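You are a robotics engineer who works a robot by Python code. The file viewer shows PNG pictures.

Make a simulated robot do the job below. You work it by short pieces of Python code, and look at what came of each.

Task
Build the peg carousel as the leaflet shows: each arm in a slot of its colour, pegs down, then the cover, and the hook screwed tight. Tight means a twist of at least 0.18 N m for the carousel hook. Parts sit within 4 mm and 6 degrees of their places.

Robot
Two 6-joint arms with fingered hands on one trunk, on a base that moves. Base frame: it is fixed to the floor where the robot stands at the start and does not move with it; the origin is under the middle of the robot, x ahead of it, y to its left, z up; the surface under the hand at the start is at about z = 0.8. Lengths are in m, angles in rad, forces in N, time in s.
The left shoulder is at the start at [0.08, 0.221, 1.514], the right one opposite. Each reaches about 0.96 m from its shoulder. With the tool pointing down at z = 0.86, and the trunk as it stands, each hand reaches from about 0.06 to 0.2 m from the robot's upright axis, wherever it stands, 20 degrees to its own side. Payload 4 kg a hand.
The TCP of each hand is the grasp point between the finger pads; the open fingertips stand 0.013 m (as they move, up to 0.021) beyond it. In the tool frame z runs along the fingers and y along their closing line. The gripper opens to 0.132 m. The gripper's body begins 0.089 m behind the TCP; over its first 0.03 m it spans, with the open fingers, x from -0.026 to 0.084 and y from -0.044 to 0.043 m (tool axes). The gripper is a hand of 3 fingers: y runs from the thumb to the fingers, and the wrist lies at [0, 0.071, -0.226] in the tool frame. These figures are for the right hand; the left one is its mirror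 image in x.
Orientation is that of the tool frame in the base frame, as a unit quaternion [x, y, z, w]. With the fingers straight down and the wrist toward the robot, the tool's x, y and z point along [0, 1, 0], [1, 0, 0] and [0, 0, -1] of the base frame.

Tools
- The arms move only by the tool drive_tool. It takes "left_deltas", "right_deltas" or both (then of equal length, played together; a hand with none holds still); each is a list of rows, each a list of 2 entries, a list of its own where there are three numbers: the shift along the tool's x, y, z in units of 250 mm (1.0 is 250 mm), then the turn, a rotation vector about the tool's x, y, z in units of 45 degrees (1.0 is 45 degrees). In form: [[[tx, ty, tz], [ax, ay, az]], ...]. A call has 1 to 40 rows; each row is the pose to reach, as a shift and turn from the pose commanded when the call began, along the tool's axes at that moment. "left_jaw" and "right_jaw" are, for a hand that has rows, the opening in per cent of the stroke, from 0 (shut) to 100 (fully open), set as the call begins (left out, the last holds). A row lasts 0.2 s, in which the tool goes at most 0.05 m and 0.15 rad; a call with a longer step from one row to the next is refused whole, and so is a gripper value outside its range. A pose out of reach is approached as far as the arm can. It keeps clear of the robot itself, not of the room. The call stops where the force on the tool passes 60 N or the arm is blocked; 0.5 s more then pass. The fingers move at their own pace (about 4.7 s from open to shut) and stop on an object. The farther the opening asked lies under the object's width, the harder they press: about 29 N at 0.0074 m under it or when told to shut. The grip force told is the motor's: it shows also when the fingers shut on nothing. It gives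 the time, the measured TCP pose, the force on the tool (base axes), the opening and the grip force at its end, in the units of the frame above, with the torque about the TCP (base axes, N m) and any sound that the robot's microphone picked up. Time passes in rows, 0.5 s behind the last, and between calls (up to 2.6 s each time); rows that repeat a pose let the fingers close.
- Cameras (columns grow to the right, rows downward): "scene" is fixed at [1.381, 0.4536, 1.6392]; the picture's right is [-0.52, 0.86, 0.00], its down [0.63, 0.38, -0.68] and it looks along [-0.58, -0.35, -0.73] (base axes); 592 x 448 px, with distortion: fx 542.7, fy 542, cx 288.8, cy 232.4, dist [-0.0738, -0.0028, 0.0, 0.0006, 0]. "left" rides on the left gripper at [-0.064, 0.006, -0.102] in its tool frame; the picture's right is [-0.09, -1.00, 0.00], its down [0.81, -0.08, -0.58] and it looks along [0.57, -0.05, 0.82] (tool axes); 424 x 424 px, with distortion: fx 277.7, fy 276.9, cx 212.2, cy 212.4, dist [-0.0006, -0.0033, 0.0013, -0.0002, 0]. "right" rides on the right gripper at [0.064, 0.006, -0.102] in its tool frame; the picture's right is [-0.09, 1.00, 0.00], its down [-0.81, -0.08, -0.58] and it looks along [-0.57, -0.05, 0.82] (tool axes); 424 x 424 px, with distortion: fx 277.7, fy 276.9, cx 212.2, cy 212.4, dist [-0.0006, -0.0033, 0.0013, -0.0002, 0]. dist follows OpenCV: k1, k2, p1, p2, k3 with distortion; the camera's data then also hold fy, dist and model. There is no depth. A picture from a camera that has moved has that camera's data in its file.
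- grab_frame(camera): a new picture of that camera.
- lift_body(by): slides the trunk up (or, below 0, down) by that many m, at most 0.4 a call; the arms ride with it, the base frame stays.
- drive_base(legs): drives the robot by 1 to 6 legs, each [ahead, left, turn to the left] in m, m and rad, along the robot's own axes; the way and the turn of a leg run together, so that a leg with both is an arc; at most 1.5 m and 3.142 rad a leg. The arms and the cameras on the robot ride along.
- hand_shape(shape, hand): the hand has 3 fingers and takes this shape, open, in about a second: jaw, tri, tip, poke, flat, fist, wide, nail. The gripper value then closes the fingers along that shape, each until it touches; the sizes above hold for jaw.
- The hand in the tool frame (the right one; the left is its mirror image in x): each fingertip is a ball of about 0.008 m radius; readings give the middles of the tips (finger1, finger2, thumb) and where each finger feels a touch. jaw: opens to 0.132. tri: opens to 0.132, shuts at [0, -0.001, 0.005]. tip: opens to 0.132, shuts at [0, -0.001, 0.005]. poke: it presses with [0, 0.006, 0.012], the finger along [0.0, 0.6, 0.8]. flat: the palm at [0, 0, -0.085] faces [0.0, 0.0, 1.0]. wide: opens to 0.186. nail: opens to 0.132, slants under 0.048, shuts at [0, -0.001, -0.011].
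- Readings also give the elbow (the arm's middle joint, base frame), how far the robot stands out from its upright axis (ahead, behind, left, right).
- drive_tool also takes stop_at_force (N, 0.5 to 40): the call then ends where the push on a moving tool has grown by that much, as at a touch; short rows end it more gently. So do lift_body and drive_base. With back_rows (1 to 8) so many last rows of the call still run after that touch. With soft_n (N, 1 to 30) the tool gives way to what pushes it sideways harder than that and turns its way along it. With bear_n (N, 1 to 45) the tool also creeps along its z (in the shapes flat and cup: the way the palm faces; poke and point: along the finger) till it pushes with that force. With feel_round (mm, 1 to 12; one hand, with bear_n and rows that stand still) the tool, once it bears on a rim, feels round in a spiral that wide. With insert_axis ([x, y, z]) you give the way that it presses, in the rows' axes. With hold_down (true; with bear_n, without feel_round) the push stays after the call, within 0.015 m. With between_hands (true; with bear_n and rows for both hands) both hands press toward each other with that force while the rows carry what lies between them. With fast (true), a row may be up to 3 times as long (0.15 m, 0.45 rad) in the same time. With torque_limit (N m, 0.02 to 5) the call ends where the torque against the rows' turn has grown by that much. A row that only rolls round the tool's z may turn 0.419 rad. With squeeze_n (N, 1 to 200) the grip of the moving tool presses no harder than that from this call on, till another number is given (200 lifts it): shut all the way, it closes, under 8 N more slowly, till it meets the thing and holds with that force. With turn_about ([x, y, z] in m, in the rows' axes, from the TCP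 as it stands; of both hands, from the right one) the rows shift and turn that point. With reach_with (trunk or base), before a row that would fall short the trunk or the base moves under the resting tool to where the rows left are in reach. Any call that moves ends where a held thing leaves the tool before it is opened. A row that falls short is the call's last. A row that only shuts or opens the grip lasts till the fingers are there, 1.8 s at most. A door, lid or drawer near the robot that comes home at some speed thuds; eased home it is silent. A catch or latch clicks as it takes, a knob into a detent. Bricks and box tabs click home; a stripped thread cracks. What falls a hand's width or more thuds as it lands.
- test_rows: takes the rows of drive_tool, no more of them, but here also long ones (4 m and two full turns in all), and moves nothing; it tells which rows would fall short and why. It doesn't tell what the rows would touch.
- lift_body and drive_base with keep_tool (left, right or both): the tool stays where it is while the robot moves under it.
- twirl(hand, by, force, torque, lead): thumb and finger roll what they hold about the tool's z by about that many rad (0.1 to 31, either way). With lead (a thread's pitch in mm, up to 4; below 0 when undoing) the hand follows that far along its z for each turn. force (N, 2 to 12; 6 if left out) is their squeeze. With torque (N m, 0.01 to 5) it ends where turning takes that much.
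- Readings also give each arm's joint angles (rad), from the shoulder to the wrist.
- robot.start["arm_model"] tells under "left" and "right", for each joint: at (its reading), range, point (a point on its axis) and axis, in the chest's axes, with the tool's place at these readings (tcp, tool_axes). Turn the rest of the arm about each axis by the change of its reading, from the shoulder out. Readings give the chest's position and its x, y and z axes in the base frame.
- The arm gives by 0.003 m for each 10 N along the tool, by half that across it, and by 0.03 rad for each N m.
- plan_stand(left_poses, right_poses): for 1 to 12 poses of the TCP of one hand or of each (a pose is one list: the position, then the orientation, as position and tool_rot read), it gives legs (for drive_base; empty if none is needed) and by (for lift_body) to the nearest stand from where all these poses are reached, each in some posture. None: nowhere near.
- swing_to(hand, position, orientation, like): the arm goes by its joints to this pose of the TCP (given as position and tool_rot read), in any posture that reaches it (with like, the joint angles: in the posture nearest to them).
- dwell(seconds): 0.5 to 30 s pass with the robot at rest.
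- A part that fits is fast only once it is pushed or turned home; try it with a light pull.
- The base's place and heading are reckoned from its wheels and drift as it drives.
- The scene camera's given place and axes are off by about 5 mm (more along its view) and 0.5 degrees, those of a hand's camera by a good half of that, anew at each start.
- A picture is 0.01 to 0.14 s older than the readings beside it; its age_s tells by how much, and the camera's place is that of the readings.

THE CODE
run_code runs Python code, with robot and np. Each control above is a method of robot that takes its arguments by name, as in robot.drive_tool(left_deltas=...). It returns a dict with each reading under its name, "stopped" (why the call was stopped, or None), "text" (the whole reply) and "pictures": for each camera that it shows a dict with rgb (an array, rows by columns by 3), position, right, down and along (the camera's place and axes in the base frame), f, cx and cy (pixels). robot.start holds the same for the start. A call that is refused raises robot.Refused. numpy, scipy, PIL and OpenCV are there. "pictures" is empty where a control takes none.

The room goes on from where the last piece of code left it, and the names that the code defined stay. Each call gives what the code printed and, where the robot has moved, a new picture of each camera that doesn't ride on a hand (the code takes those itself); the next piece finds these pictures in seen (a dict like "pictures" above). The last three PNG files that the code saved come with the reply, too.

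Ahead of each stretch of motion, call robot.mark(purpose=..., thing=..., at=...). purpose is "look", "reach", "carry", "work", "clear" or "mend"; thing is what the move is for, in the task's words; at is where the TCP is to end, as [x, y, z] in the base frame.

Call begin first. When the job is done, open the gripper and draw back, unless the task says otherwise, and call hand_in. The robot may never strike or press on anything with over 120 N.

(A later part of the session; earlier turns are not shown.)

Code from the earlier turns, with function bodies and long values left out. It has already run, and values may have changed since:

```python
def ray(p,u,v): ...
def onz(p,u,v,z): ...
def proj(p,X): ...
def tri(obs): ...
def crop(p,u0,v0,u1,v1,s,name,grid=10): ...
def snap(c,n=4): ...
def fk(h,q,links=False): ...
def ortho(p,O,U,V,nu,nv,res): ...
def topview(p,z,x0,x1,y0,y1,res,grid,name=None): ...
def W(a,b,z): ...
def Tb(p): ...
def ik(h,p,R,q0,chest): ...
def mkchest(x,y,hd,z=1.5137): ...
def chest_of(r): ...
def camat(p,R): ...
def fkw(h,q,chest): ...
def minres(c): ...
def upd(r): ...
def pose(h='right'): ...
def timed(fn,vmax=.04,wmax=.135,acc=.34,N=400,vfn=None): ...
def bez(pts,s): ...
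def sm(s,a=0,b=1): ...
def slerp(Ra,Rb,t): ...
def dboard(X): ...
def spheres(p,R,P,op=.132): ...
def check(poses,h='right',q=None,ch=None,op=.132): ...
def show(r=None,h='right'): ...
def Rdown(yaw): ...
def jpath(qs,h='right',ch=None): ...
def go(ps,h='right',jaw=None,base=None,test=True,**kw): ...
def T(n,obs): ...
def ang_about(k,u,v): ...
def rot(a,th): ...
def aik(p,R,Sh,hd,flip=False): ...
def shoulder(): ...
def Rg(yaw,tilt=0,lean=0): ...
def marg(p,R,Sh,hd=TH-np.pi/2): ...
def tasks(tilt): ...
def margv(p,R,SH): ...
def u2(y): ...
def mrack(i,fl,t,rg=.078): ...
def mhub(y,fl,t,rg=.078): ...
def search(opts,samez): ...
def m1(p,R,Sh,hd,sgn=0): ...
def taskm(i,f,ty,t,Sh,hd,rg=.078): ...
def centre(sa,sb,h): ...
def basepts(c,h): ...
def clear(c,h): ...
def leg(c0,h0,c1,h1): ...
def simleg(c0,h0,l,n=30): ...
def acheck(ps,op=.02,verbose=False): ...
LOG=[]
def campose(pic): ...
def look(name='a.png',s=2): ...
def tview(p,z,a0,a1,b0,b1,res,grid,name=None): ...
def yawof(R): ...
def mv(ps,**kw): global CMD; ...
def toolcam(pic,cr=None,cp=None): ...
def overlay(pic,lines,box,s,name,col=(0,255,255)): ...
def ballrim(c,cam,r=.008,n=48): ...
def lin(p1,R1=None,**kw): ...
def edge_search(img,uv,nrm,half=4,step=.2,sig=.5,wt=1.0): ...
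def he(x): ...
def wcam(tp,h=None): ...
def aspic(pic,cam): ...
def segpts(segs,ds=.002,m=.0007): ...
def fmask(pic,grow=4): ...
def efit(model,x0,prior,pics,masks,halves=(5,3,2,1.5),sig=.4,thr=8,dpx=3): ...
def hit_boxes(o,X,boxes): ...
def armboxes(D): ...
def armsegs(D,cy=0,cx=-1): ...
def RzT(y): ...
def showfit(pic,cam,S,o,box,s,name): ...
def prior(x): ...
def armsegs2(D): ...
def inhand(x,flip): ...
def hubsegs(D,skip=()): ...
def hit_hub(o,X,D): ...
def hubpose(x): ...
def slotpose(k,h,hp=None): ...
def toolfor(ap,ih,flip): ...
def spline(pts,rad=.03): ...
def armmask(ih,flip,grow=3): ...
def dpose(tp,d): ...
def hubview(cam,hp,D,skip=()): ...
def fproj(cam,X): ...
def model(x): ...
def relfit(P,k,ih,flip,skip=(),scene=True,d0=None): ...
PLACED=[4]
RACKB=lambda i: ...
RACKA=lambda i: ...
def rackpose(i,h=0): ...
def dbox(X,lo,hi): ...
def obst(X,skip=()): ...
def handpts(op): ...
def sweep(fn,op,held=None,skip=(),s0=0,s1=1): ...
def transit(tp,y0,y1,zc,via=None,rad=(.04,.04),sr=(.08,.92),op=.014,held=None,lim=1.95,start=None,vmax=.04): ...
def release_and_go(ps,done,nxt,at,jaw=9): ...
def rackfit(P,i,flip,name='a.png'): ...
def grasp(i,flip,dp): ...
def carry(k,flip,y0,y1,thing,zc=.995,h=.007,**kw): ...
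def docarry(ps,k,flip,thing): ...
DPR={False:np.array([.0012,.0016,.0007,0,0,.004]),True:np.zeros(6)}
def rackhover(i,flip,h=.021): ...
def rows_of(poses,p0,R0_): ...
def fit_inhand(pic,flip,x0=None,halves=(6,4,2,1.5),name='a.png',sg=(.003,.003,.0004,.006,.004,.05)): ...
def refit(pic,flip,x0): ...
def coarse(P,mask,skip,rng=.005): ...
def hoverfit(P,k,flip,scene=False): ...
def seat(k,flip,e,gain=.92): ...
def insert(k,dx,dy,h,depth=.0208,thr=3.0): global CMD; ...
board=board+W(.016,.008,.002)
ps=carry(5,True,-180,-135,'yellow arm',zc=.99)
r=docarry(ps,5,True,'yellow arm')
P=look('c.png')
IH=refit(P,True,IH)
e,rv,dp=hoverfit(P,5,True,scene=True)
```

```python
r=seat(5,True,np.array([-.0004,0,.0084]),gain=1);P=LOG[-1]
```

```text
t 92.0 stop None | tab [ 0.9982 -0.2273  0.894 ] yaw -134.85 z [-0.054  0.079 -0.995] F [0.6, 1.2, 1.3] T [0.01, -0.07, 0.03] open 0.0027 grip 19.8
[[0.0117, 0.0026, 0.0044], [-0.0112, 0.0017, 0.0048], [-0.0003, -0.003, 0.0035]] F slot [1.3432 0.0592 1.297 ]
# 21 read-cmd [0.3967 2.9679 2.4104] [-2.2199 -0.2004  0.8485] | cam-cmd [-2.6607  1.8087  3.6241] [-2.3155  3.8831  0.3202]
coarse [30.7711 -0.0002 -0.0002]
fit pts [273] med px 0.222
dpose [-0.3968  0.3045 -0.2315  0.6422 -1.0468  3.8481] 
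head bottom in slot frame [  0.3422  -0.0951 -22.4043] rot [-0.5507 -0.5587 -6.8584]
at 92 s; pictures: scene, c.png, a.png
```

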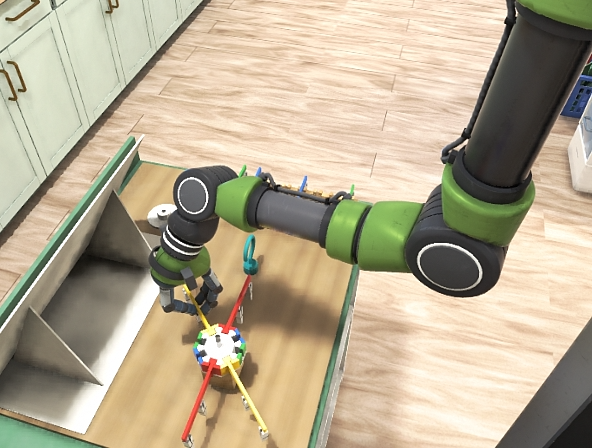

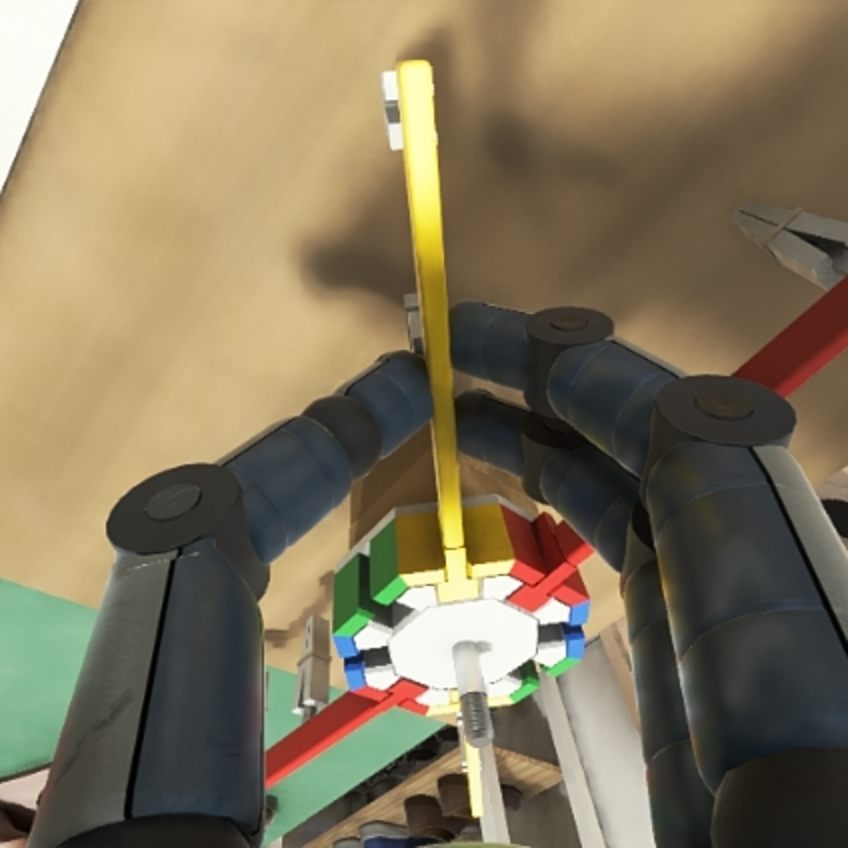

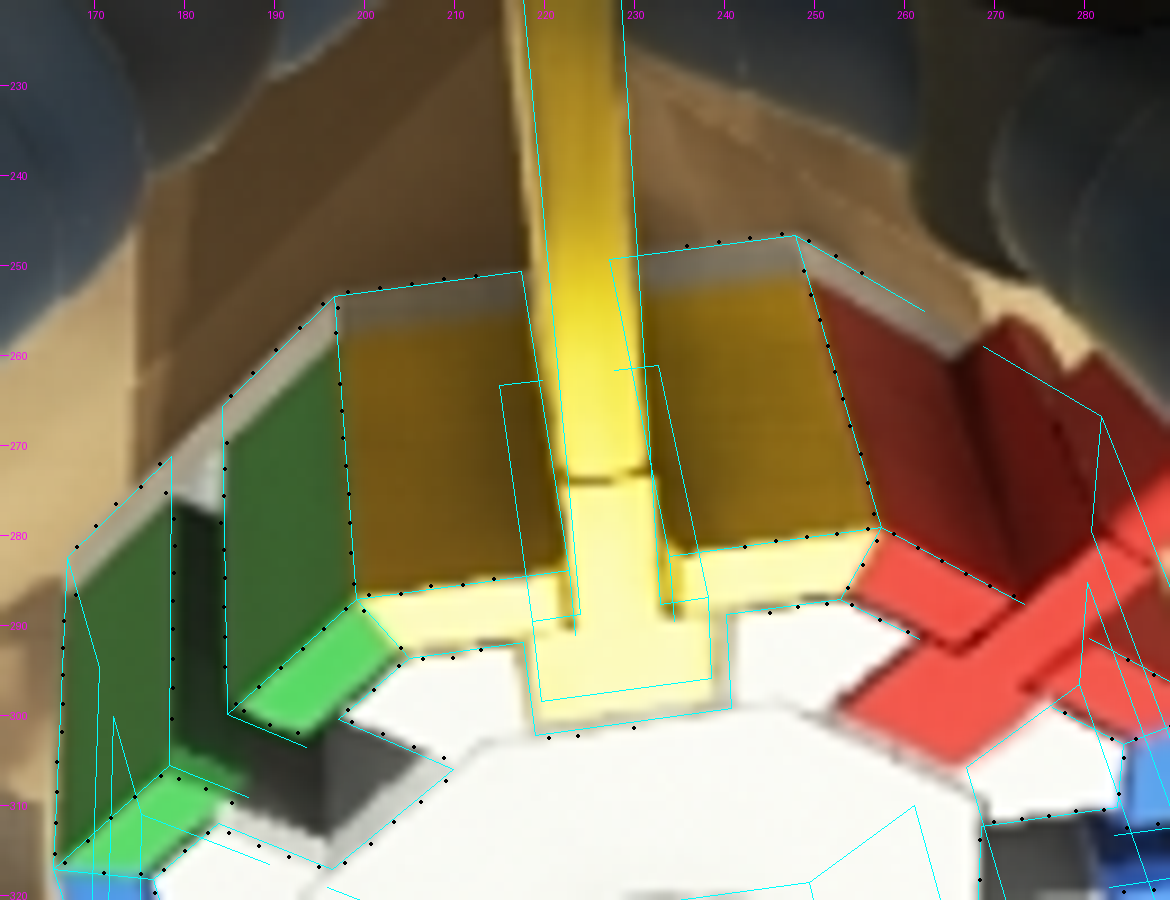

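```python
PLACED.append(5)
ps=transit(rackhover(0,True),-135,-180,.95)
r=release_and_go(ps,'yellow arm','green arm',rackhover(0,True,0)[0]);print(r['right_joint angles'],r['chest position'])
P=look(None);dp=rackfit(P,0,True)
```

```text
lean max 0.0 end need [0. 0.] {'n': 14, 'board': 0.062, 'margin': 0.37, 'D': 0.681, 'dq': 0.14, 'q': array([ 1.49,  0.42,  0.  ,  0.88,  0.59, -0.88,  2.08])} {'slot4': (0.0202, 0.0), 'slot5': (0.0029, 0.01), 'rack0': (0.0125, 1.0), 'rack1': (0.0159, 1.0)}
t 93.3 stop None | tab [ 0.9967 -0.2275  0.8939] yaw -134.85 z [-0.055  0.079 -0.995] F [0.2, 0.1, 0.6] T [-0.01, -0.02, -0.02] open 0.0131 grip 0.1
t 96.9 stop None | tab [ 0.6705 -0.2732  0.898 ] yaw 180.0 z [-0.001  0.038 -0.999] F [-0.1, 0.0, 0.5] T [-0.01, 0.02, 0.02] open 0.0137 grip 0.1
[1.503, 0.408, 0.0, 0.909, 0.586, -0.904, 2.084] [1.0013, 0.6529, 1.5798]
# 22 read-cmd [-1.395   3.1023  3.4002] [-3.4669  0.8525 -1.552 ] | cam-cmd [-1.5001  2.4844  1.9406] [-5.4276  3.4447 -3.3681]
fit pts [129] med px 0.205
dpose [-1.0848 -0.7166  0.4902 -0.2185 -0.6132  4.5588] sd [0.1266 0.0831 0.2673 3.1581 3.2458 0.768 ]
at 97 s; pictures: scene, a.png
```

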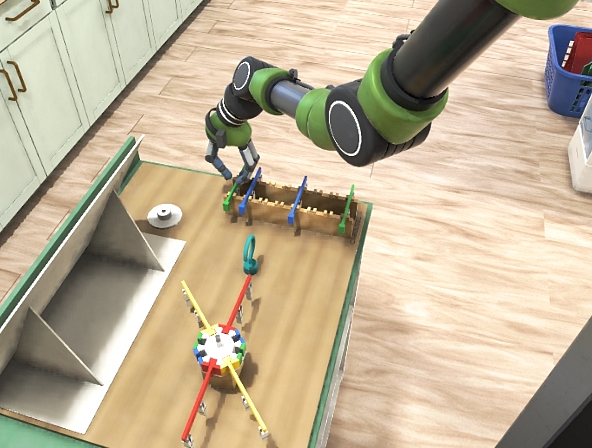

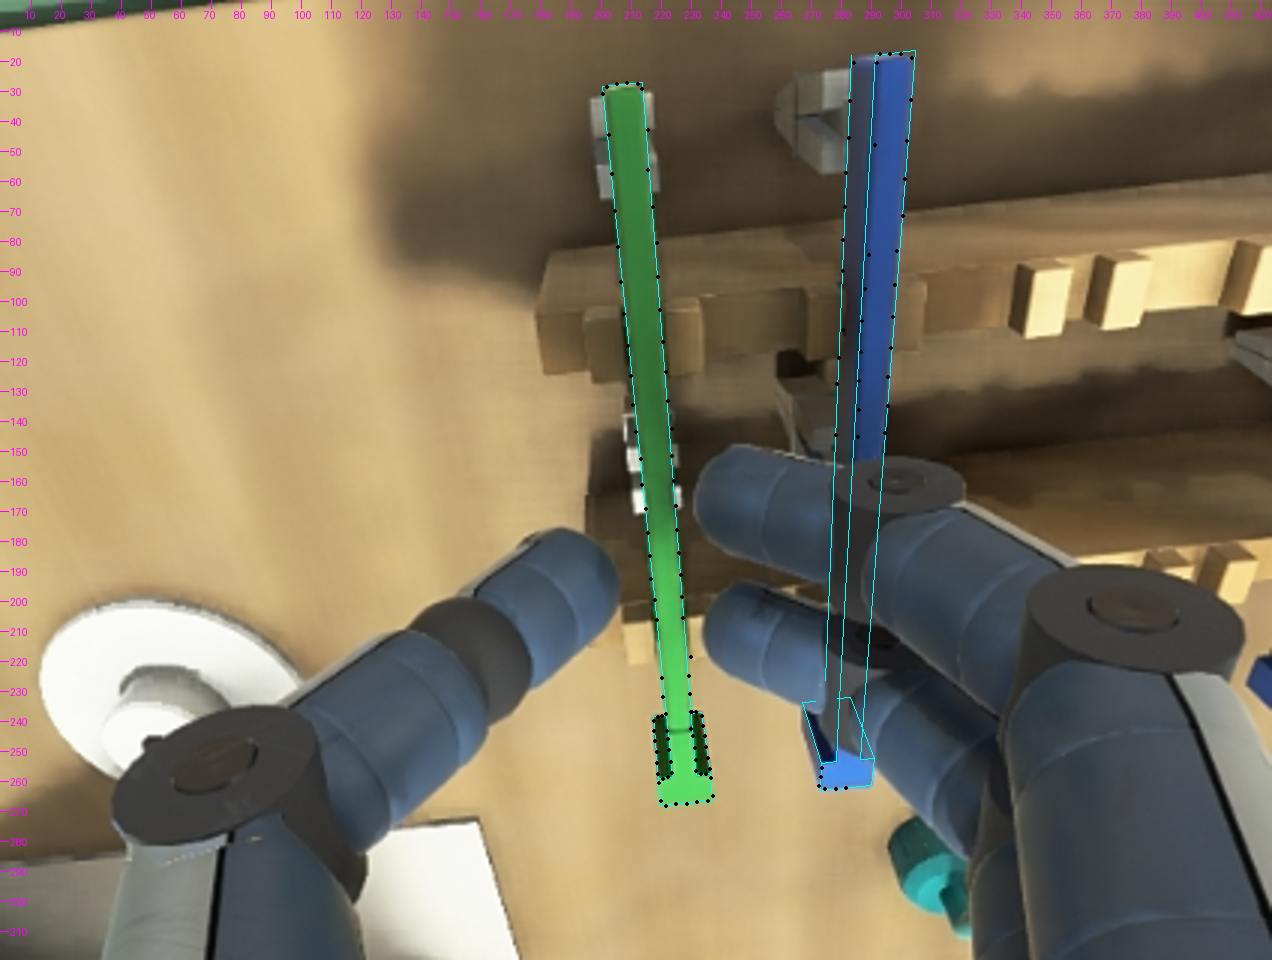

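```python
grasp(0,True,dp)
P=look(None);IH=fit_inhand(P,True)
ps=carry(6,True,-180,-90,'green arm',zc=.978,via=W(.93,-.215,.978),rad=(.05,.03),sr=(.15,.9))
acheck(ps,.003,True)
```

```text
t 98.4 stop None | tab [ 0.6713 -0.2733  0.8763] yaw 180.0 z [-0.     0.04  -0.999] F [0.9, -0.1, 0.6] T [-0.02, 0.02, 0.0] open 0.0137 grip 0.1
touch None
t 99.8 stop None | tab [ 0.6711 -0.2728  0.8758] yaw 180.0 z [-0.001  0.038 -0.999] F [1.0, 0.7, -0.1] T [-0.01, -0.02, 0.01] open 0.0035 grip 20.0
[[0.012, 0.0077, 0.0059], [-0.0121, 0.0078, 0.0051], [0.0006, -0.0082, 0.0023]] [[0.0119, 0.0028, 0.0037], [-0.0117, 0.0024, 0.0043], [0.0, -0.0029, 0.0028]]
# 23 read-cmd [-1.5568  2.1552  2.6904] [-3.4667  0.8533 -1.9932] | cam-cmd [-2.4173  1.0913  1.7236] [-5.1644  3.5602 -3.6627]
fit pts [132] med px 0.175
in hand [  -1.1547    0.7181   -2.0803 -109.8358   20.3614   -1.0047] sd [0.035  0.0328 0.2648 3.6261 3.7176 0.6113]
lean max 0.0 end need [0. 0.] {'n': 19, 'board': 0.024, 'margin': 0.29, 'D': 0.687, 'dq': 0.17, 'q': array([ 0.74,  0.08,  0.  ,  1.44,  0.59, -1.56,  1.54])} {'table': (0.0025, 0.0), 'hub': (0.007, 1.0), 'bolt': (0.0198, 0.95), 'slot5': (0.0162, 1.0), 'rack1': (0.0015, 0.0)}
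[ 0.673 -0.275  0.883] [ 1.49  0.43  0.    0.83  0.61 -0.85  2.05] 0.687 0.129
[ 0.673 -0.275  0.902] [ 1.49  0.4   0.    0.94  0.58 -0.91  2.11] 0.674 0.123
[ 0.673 -0.275  0.93 ] [ 1.49  0.36  0.    1.07  0.54 -1.    2.17] 0.656 0.114
[ 0.684 -0.272  0.965] [ 1.48  0.32  0.    1.24  0.51 -1.12  2.22] 0.627 0.103
[ 0.718 -0.264  0.978] [ 1.45  0.25  0.    1.38  0.52 -1.22  2.19] 0.601 0.085
[ 0.753 -0.256  0.978] [ 1.41  0.19  0.    1.46  0.55 -1.29  2.12] 0.584 0.074
[ 0.783 -0.249  0.978] [ 1.38  0.14  0.    1.53  0.57 -1.36  2.04] 0.571 0.072
[ 0.811 -0.243  0.978] [ 1.34  0.1   0.    1.57  0.59 -1.42  1.97] 0.561 0.077
[ 0.838 -0.237  0.978] [ 1.3   0.07  0.    1.61  0.6  -1.48  1.9 ] 0.551 0.071
[ 0.864 -0.231  0.978] [ 1.25  0.04  0.    1.65  0.61 -1.54  1.84] 0.543 0.067
[ 0.891 -0.228  0.978] [ 1.19  0.02  0.    1.67  0.61 -1.59  1.78] 0.537 0.064
[ 0.918 -0.226  0.978] [ 1.13  0.    0.    1.69  0.61 -1.63  1.73] 0.533 0.06
[ 0.948 -0.227  0.978] [ 1.05 -0.    0.    1.7   0.61 -1.67  1.68] 0.53 0.055
[ 0.979 -0.231  0.978] [ 0.97  0.    0.    1.7   0.61 -1.7   1.65] 0.532 0.048
[ 1.015 -0.242  0.978] [ 0.87  0.03  0.    1.67  0.6  -1.71  1.62] 0.539 0.037
[ 1.05  -0.253  0.974] [ 0.77  0.06  0.    1.62  0.59 -1.7   1.61] 0.55 0.025
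[ 1.062 -0.257  0.95 ] [ 0.74  0.07  0.    1.53  0.59 -1.63  1.59] 0.569 0.024
[ 1.062 -0.257  0.931] [ 0.74  0.08  0.    1.47  0.59 -1.58  1.56] 0.583 0.033
[ 1.062 -0.257  0.922] [ 0.74  0.08  0.    1.44  0.59 -1.56  1.54] 0.59 0.038
at 100 s; pictures: scene, a.png
```

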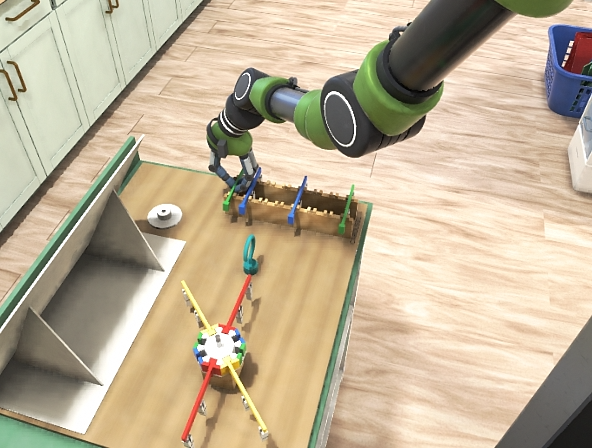

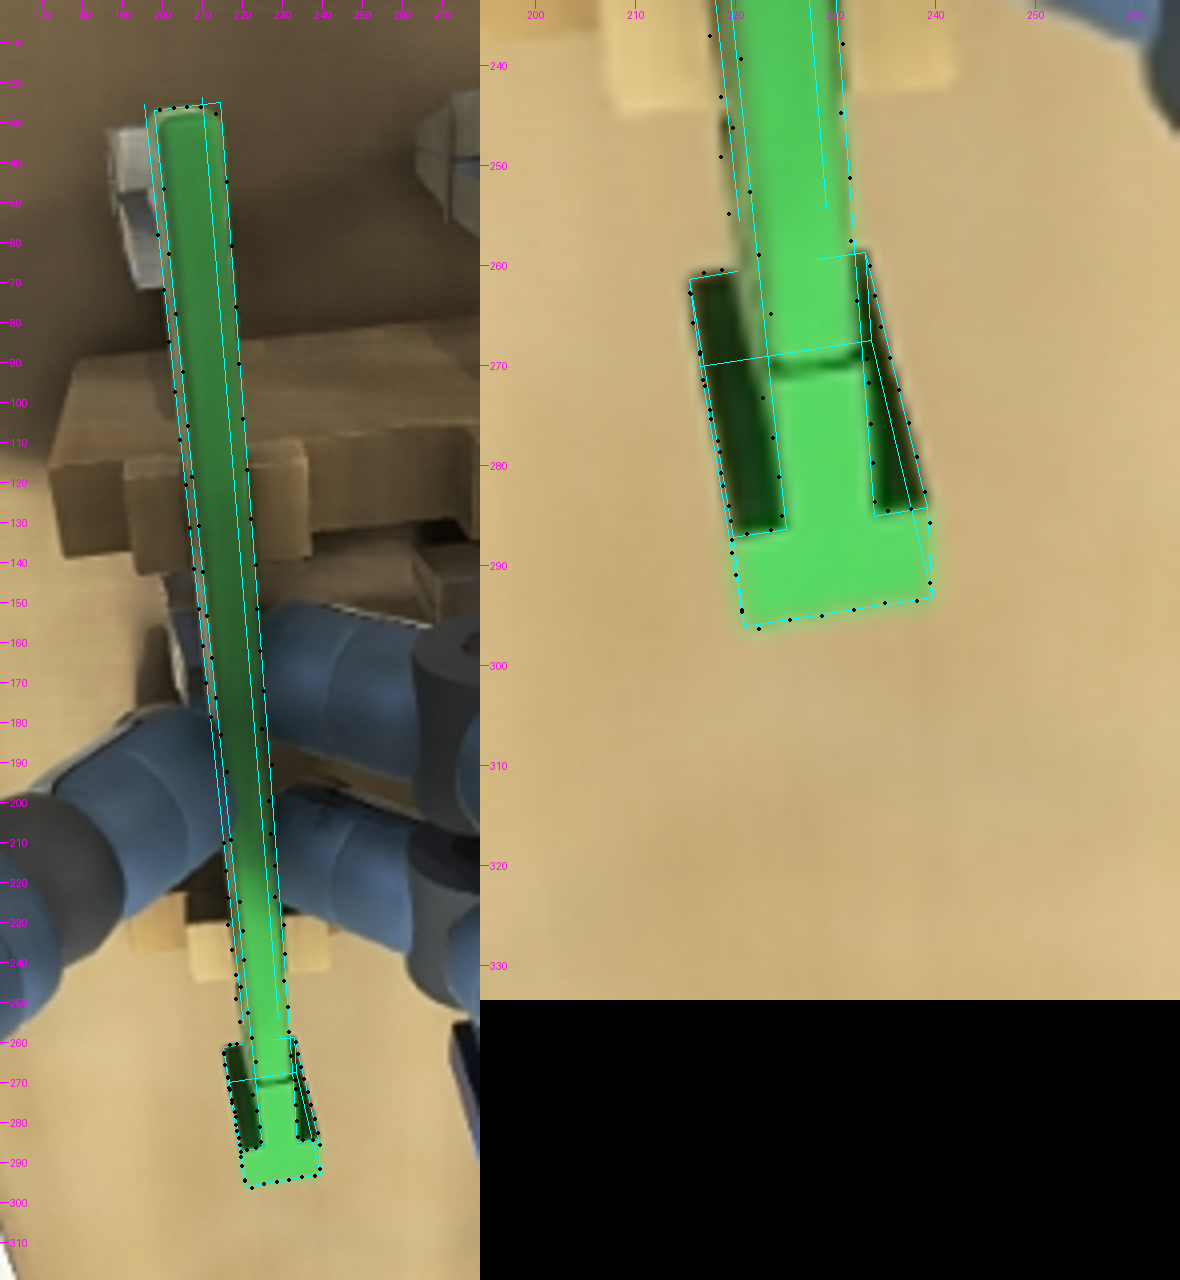

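```python
r=docarry(ps,6,True,'green arm')
P=look('c.png');IH=refit(P,True,IH);e,rv,dp=hoverfit(P,6,True,scene=True)
```

```text
t 104.1 stop None | tab [ 1.0604 -0.2545  0.9256] yaw -90.3 z [-0.107  0.022 -0.994] F [0.0, -1.1, -0.5] T [0.02, -0.03, 0.0] open 0.0034 grip 19.7
[0.752, 0.07, 0.0, 1.466, 0.59, -1.576, 1.538] [1.0014, 0.6538, 1.579] [[0.0116, 0.0033, 0.0038], [-0.0114, 0.003, 0.0037], [-0.0002, -0.0021, 0.0031]]
# 24 read-cmd [-1.9242  2.1682  3.9413] [ 1.001  -0.5154  1.2001] | cam-cmd [-2.3094 -0.1708  3.7317] [-3.1845  1.4029 -1.6985]
fit pts [85] med px 0.272
refit [-0.2138 -6.9385]
coarse [32.1258  0.0002  0.0002]
fit pts [155] med px 0.196
dpose [ 0.1648 -1.5481  1.2721  1.2229 -3.6884  0.863 ] 
head bottom in slot frame [-1.4909 -0.9492  8.4652] rot [-1.1147 -3.1948 -8.211 ]
fit pts [58] med px 0.168
scene: along ray, lateral [-1.1634  0.1165] [0.2042 0.1432] ray in slot [ 0.8018  0.05   -0.5955]
at 104 s; pictures: scene, c.png, a.png, b.png
```

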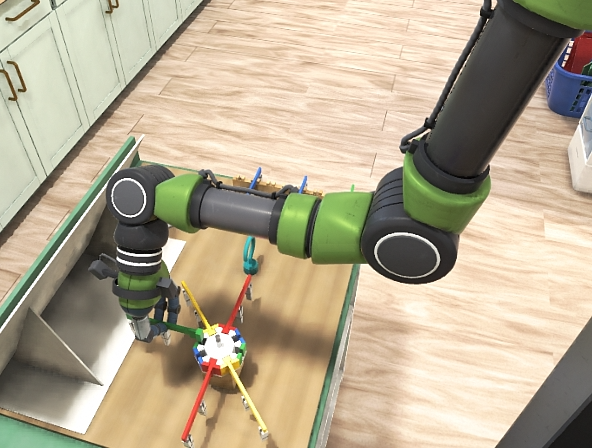

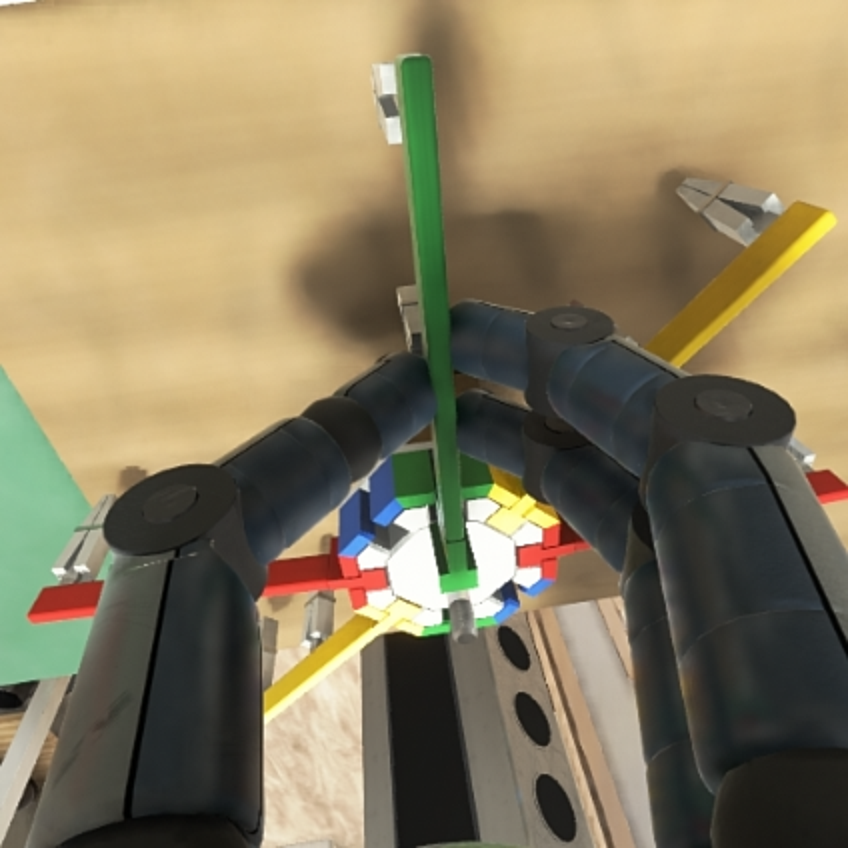

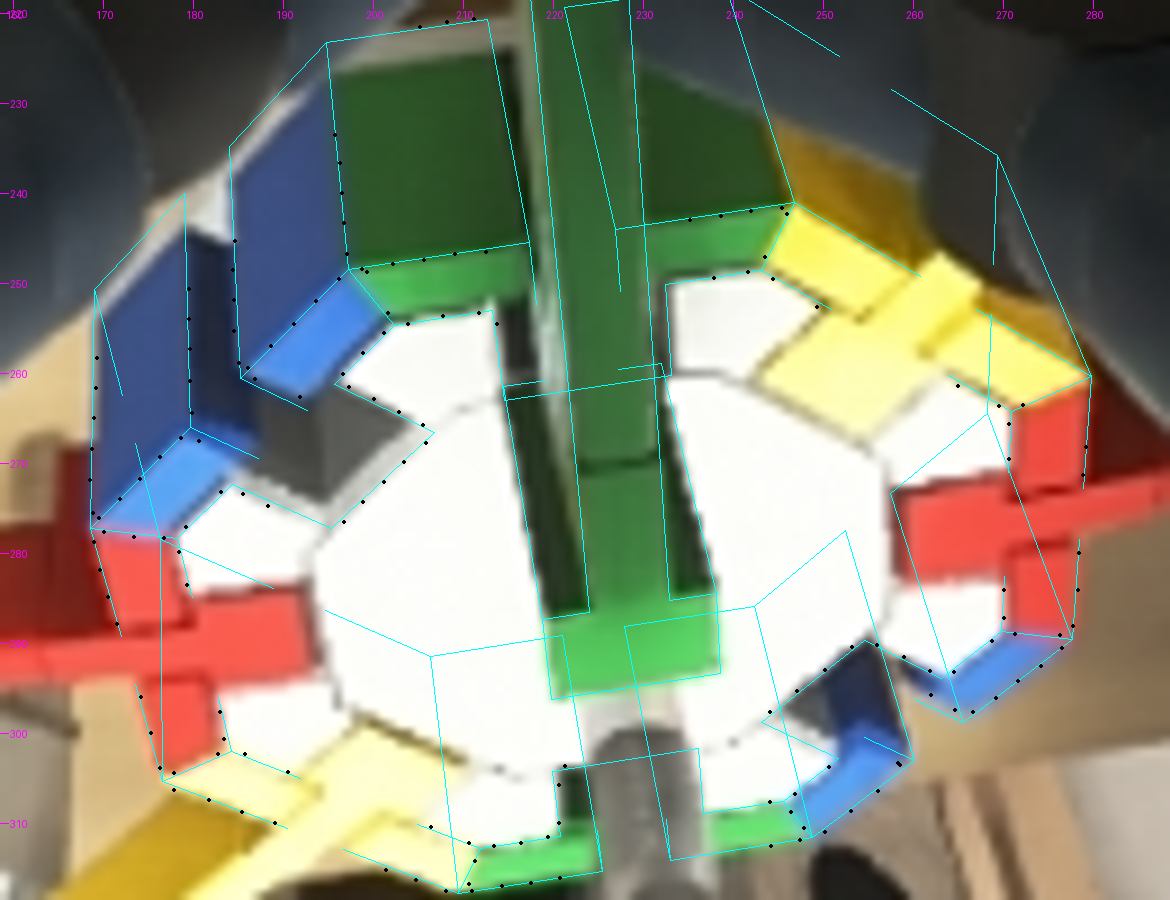

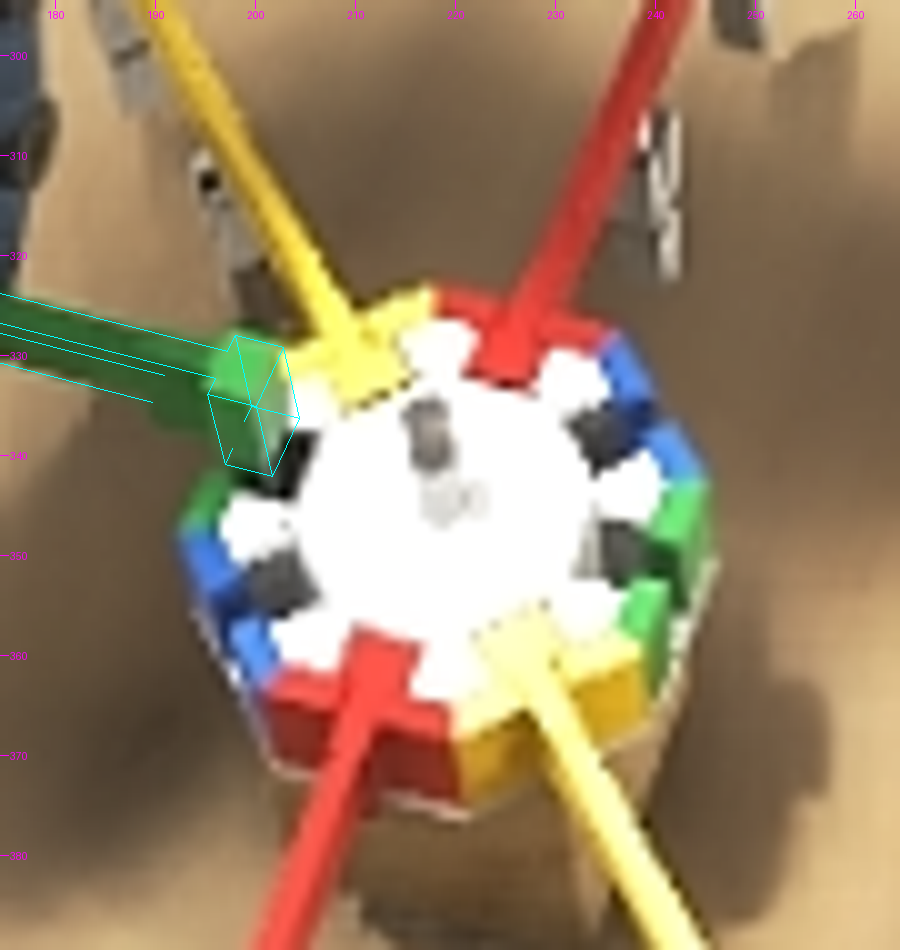

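```python
r=seat(6,True,np.array([-.0015,-.0008,.0084]),gain=1);P=LOG[-1]
```

```text
t 107.0 stop None | tab [ 1.0606 -0.2531  0.8947] yaw -90.29 z [-0.108  0.021 -0.994] F [-0.4, -0.6, 0.9] T [0.04, 0.03, -0.01] open 0.0034 grip 20.2
[[0.012, 0.0037, 0.0046], [-0.0112, 0.0032, 0.004], [-0.0004, -0.002, 0.0031]] F slot [-0.4666  0.5471  0.9016]
# 25 read-cmd [-0.991   2.0297  2.2409] [-0.5928  0.6868  1.2822] | cam-cmd [-2.6316  1.8231  1.6851] [-2.8815  3.5599 -1.2573]
coarse [31.975   0.0006 -0.0018]
fit pts [248] med px 0.188
dpose [ 0.4363 -1.0288 -0.6582  2.2115 -0.3668  0.847 ] 
head bottom in slot frame [  0.4679  -0.4089 -22.8876] rot [-2.122   0.1016 -7.8515]
at 107 s; pictures: scene, c.png, a.png
```

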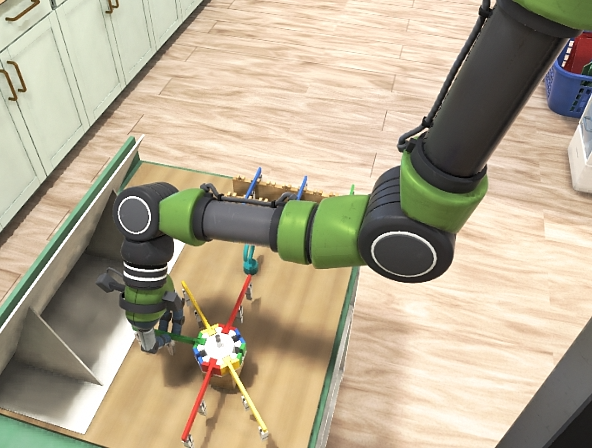

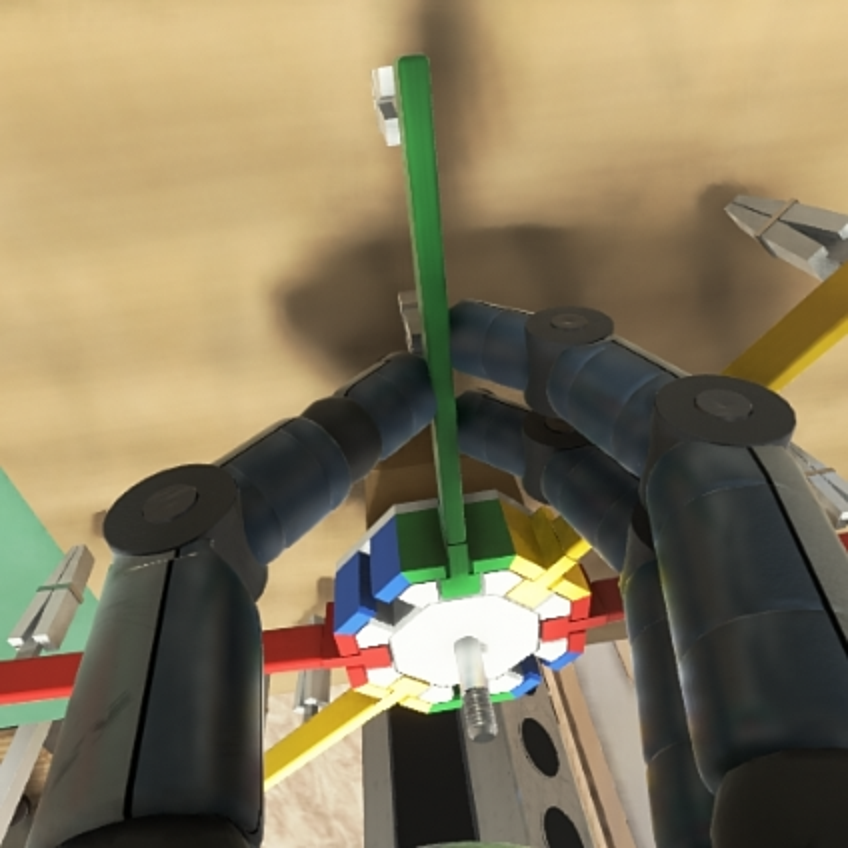

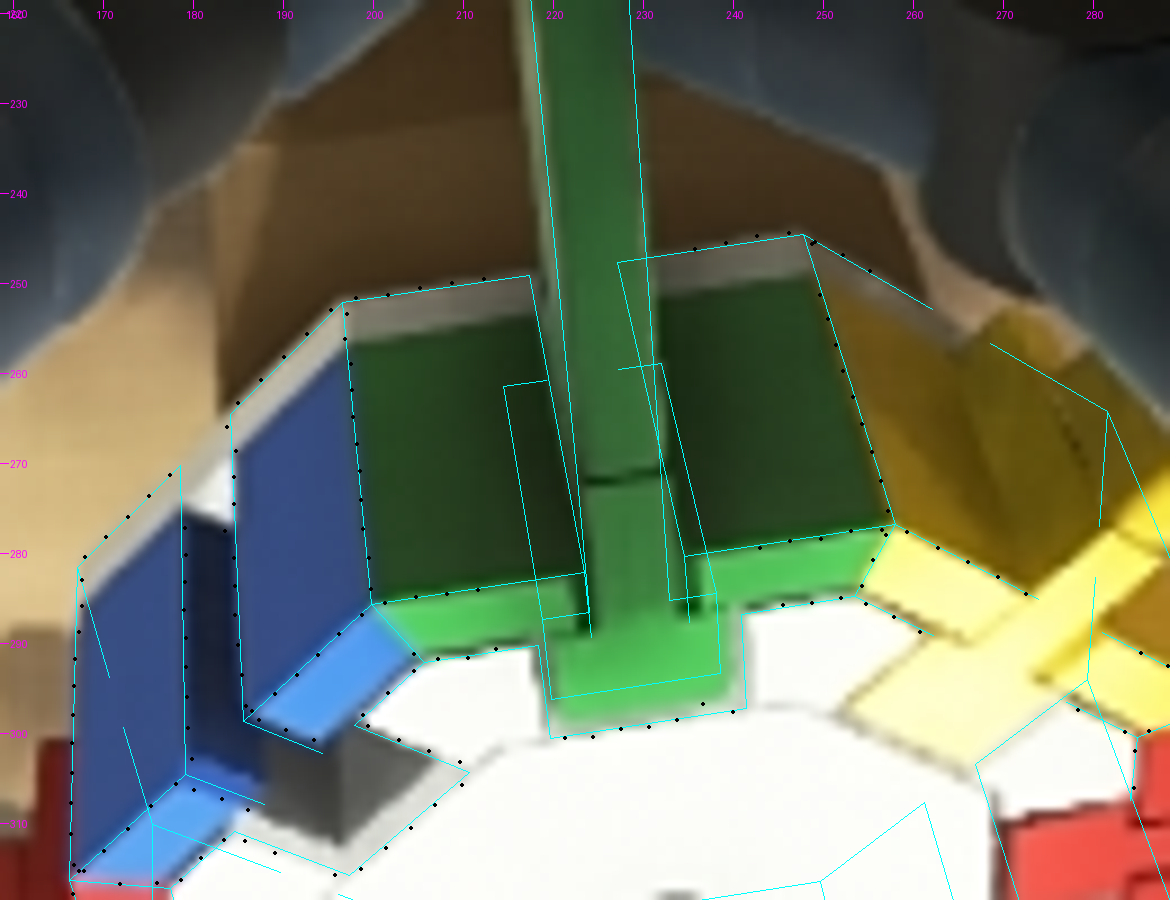

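```python
PLACED.append(6)
DPR[False]=np.array([.0016,.001,.0004,0,0,.006])
ps=transit(rackhover(7,False),-90,0,.945,rad=(.03,.04))
assert acheck(ps)['board']>.018
r=release_and_go(ps,'green arm','green arm',rackhover(7,False,0)[0]);print(r['right_joint angles'],r['chest position'])
P=look(None);dp=rackfit(P,7,False)
```

```text
lean max 17.8 end need [0. 0.] {'n': 19, 'board': 0.036, 'margin': 0.05, 'D': 0.627, 'dq': 0.2, 'q': array([ 1.68,  0.16,  0.  ,  1.25, -0.54, -1.8 , -0.98])} {'slot5': (0.0199, 0.0), 'slot6': (0.0022, 0.01), 'rack7': (0.0117, 1.0)}
t 108.3 stop None | tab [ 1.0612 -0.2512  0.8949] yaw -90.29 z [-0.108  0.021 -0.994] F [0.2, 0.2, 0.8] T [-0.01, 0.01, -0.02] open 0.011 grip 0.0
t 112.6 stop None | tab [ 0.6697 -0.0333  0.8971] yaw -0.23 z [-0.001 -0.036 -0.999] F [-0.3, 0.8, -0.8] T [0.0, 0.01, 0.02] open 0.0119 grip 0.1
[1.698, 0.168, 0.0, 1.248, -0.548, -1.787, -0.995] [1.0011, 0.6536, 1.5797]
# 26 read-cmd [-1.8277  1.459   2.9002] [-1.2176 -0.9195  3.379 ] | cam-cmd [-2.9266  1.6533  1.0119] [-2.8122 -0.8511  1.0259]
fit pts [99] med px 0.114
dpose [  2.3241   2.7221  -0.2641   0.046  -23.0341   6.4104] sd [0.1149 0.0925 0.3977 3.9985 6.0594 0.7771]
at 113 s; pictures: scene, a.png
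```

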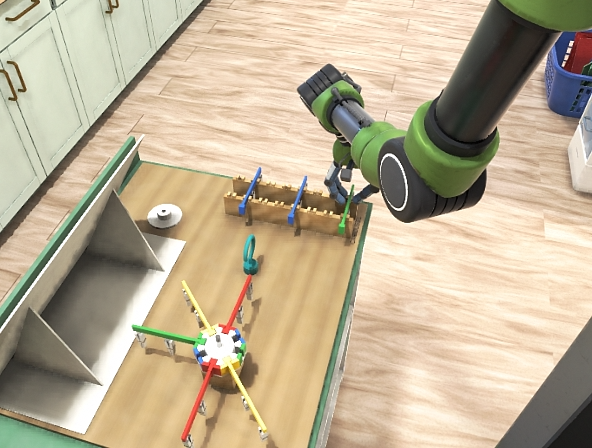

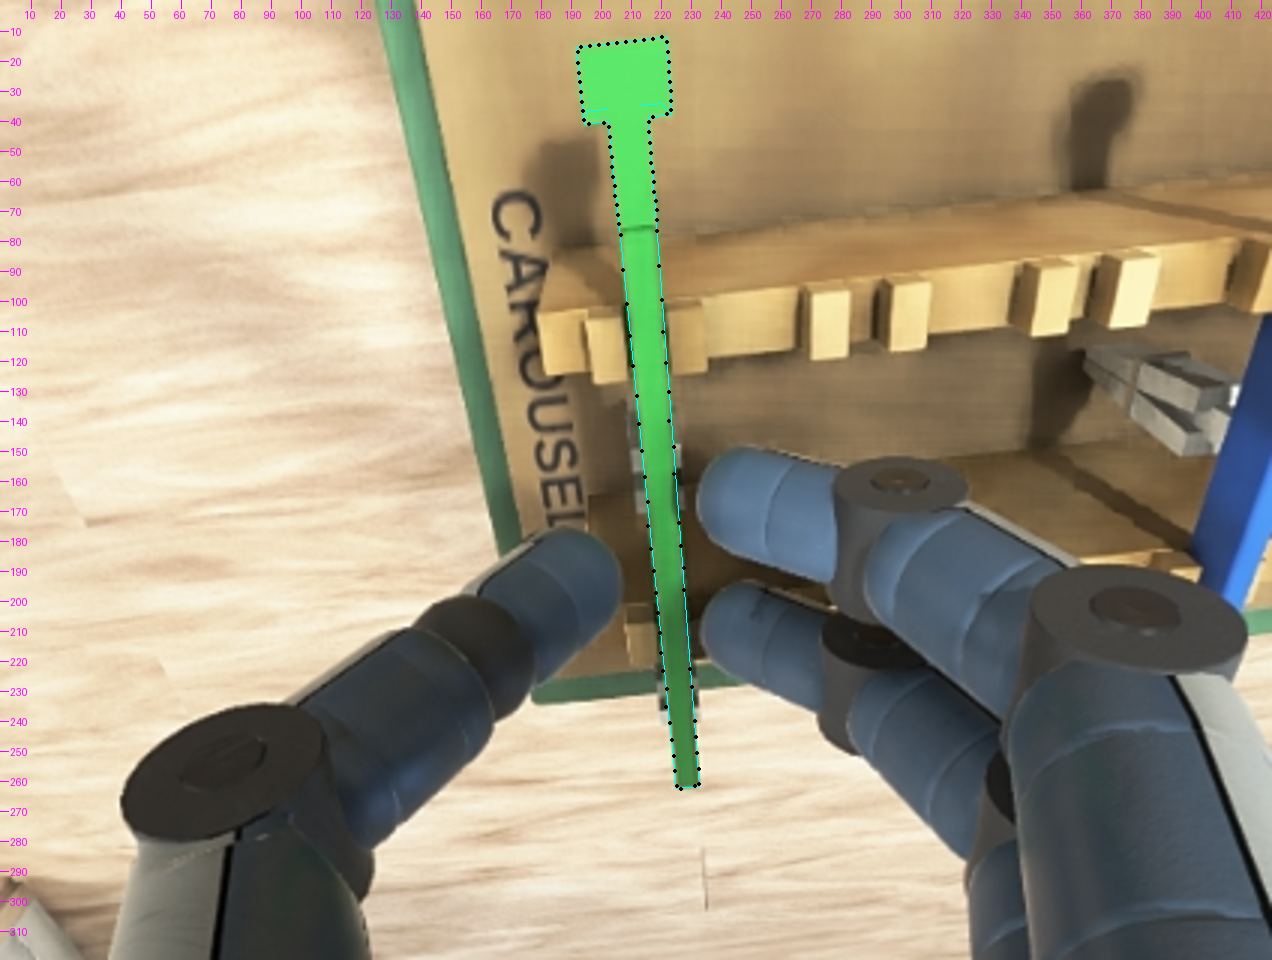

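```python
dp[2]=.0003
grasp(7,False,dp)
P=look(None);IH=fit_inhand(P,False)
def carry(k,flip,y0,y1,thing,zc=.995,h=.007,off=(0,0,0),**kw):
    tp=toolfor(slotpose(k,.0202+h),IH,flip);tp=(tp[0]+W(*off),tp[1])
    kw.setdefault('sr',(.12,.86));kw.setdefault('rad',(.05,.04))
    return transit(tp,y0,y1,zc,held=(IH,flip),op=.003,**kw)
ps=carry(2,False,0,-90,'green arm',zc=.975,off=(-.001,-.0025,0),sr=(.15,.86))
```

```text
t 114.4 stop None | tab [ 0.6714 -0.0345  0.8754] yaw -0.23 z [-0.003 -0.036 -0.999] F [0.4, 0.0, 0.0] T [0.03, -0.01, 0.01] open 0.0119 grip 0.0
touch None
t 115.8 stop None | tab [ 0.6716 -0.0343  0.8752] yaw -0.23 z [-0.003 -0.036 -0.999] F [-0.2, 0.3, -0.8] T [0.01, 0.03, 0.05] open 0.001 grip 19.9
[[0.0112, 0.0094, 0.0045], [-0.0119, 0.0087, 0.005], [0.0002, -0.0074, 0.0028]] [[0.0106, 0.0033, 0.0039], [-0.0118, 0.0033, 0.0049], [-0.0007, -0.0017, 0.0039]]
# 27 read-cmd [0.803  2.2144 1.9002] [-0.9375 -2.9003  3.7548] | cam-cmd [-2.5041  2.197   3.407 ] [-2.9705 -0.7218 -0.2051]
fit pts [153] med px 0.265
in hand [  1.6566   1.243   -1.0165  97.8368 -29.7911  -2.7519] sd [0.041  0.0318 0.2466 4.1186 3.243  0.6751]
lean max 20.6 end need [0. 0.] {'n': 20, 'board': 0.201, 'margin': 0.05, 'D': 0.635, 'dq': 0.25, 'q': array([ 0.77, -0.39,  0.  ,  1.89,  0.6 , -1.56,  1.51])} {'table': (-0.0002, 0.0), 'hub': (0.007, 1.0), 'bolt': (0.0173, 1.0), 'slot1': (0.0166, 1.0)}
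at 116 s; pictures: scene, a.png
```

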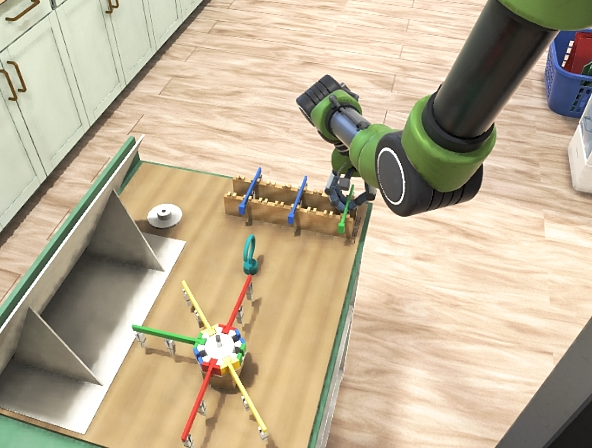

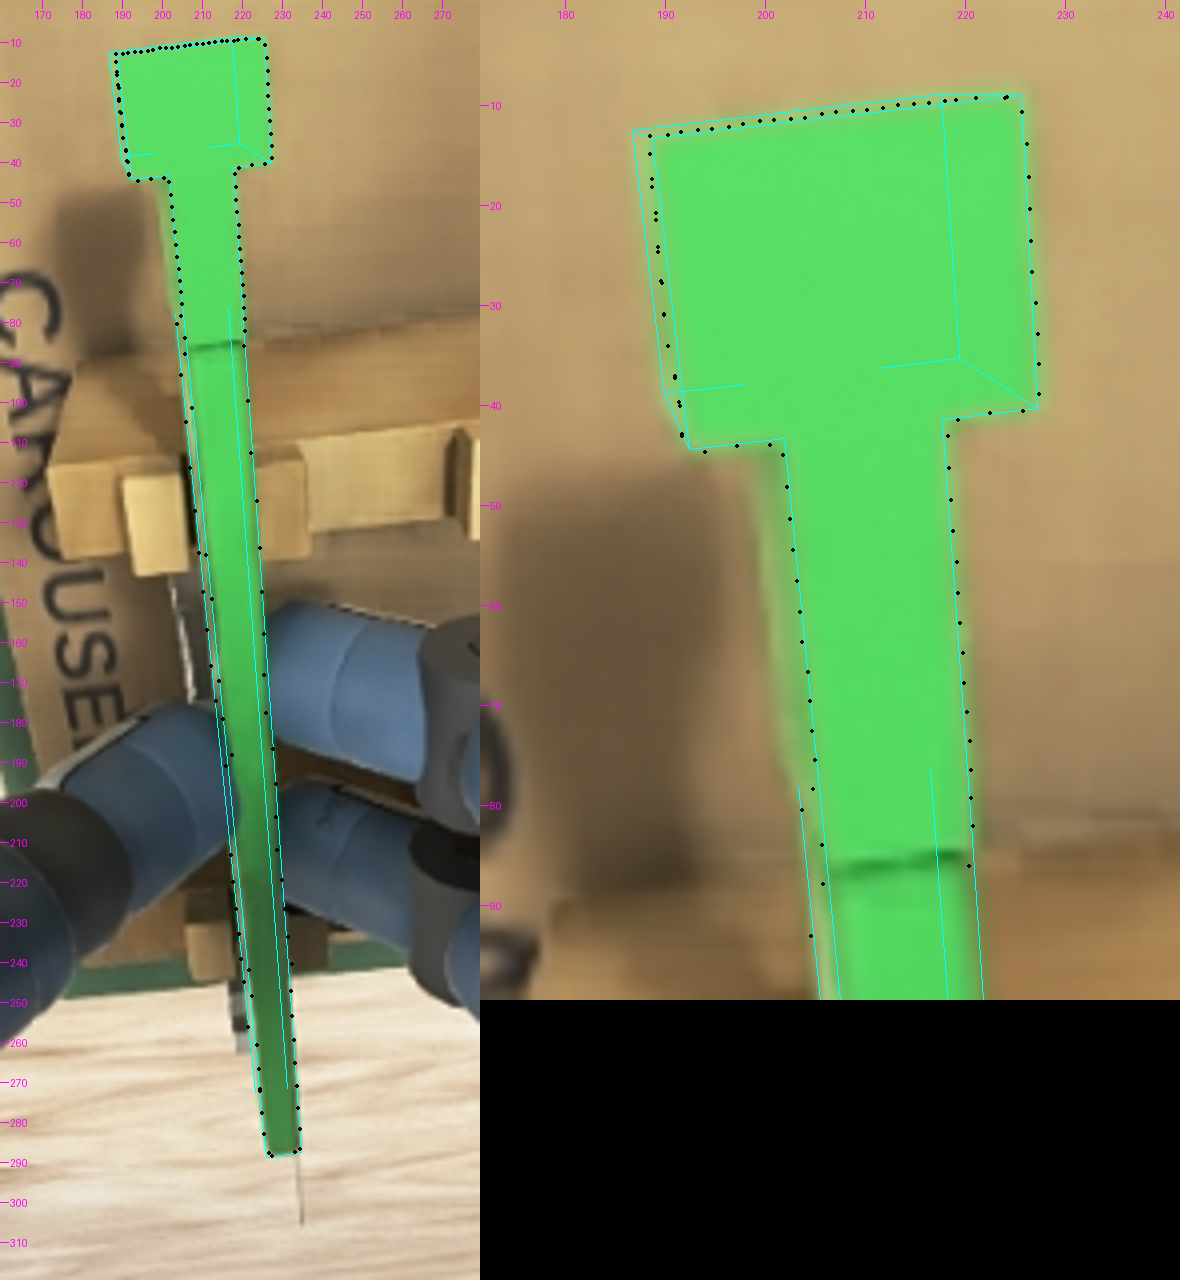

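```python
r=docarry(ps,2,False,'green arm')
P=look('c.png');IH=refit(P,False,IH);e,rv,dp=hoverfit(P,2,False)
```

```text
t 120.8 stop None | tab [ 1.0625 -0.0722  0.9259] yaw -90.21 z [-0.101  0.024 -0.995] F [0.2, 0.7, -0.7] T [0.01, -0.02, 0.01] open 0.0005 grip 20.0
[0.782, -0.405, 0.0, 1.906, 0.597, -1.566, 1.496] [1.0022, 0.6547, 1.5799] [[0.0122, 0.0037, 0.0041], [-0.0104, 0.003, 0.0046], [0.0006, -0.002, 0.0042]]
# 28 read-cmd [-0.2191  4.654   2.9275] [-5.0728  6.8531  1.7978] | cam-cmd [-1.5996  1.4082  1.9549] [-7.7489  9.4272  2.1643]
fit pts [117] med px 0.255
refit [ -0.2313 -25.0645]
coarse [32.1085  0.0018  0.001 ]
fit pts [101] med px 0.132
dpose [ 2.1237  0.8408  0.869  -0.3352 -0.471   0.8819] 
head bottom in slot frame [ 1.6471 -0.3657  7.9027] rot [ -0.7352  -0.8492 -25.9338]
at 121 s; pictures: scene, c.png, a.png
```

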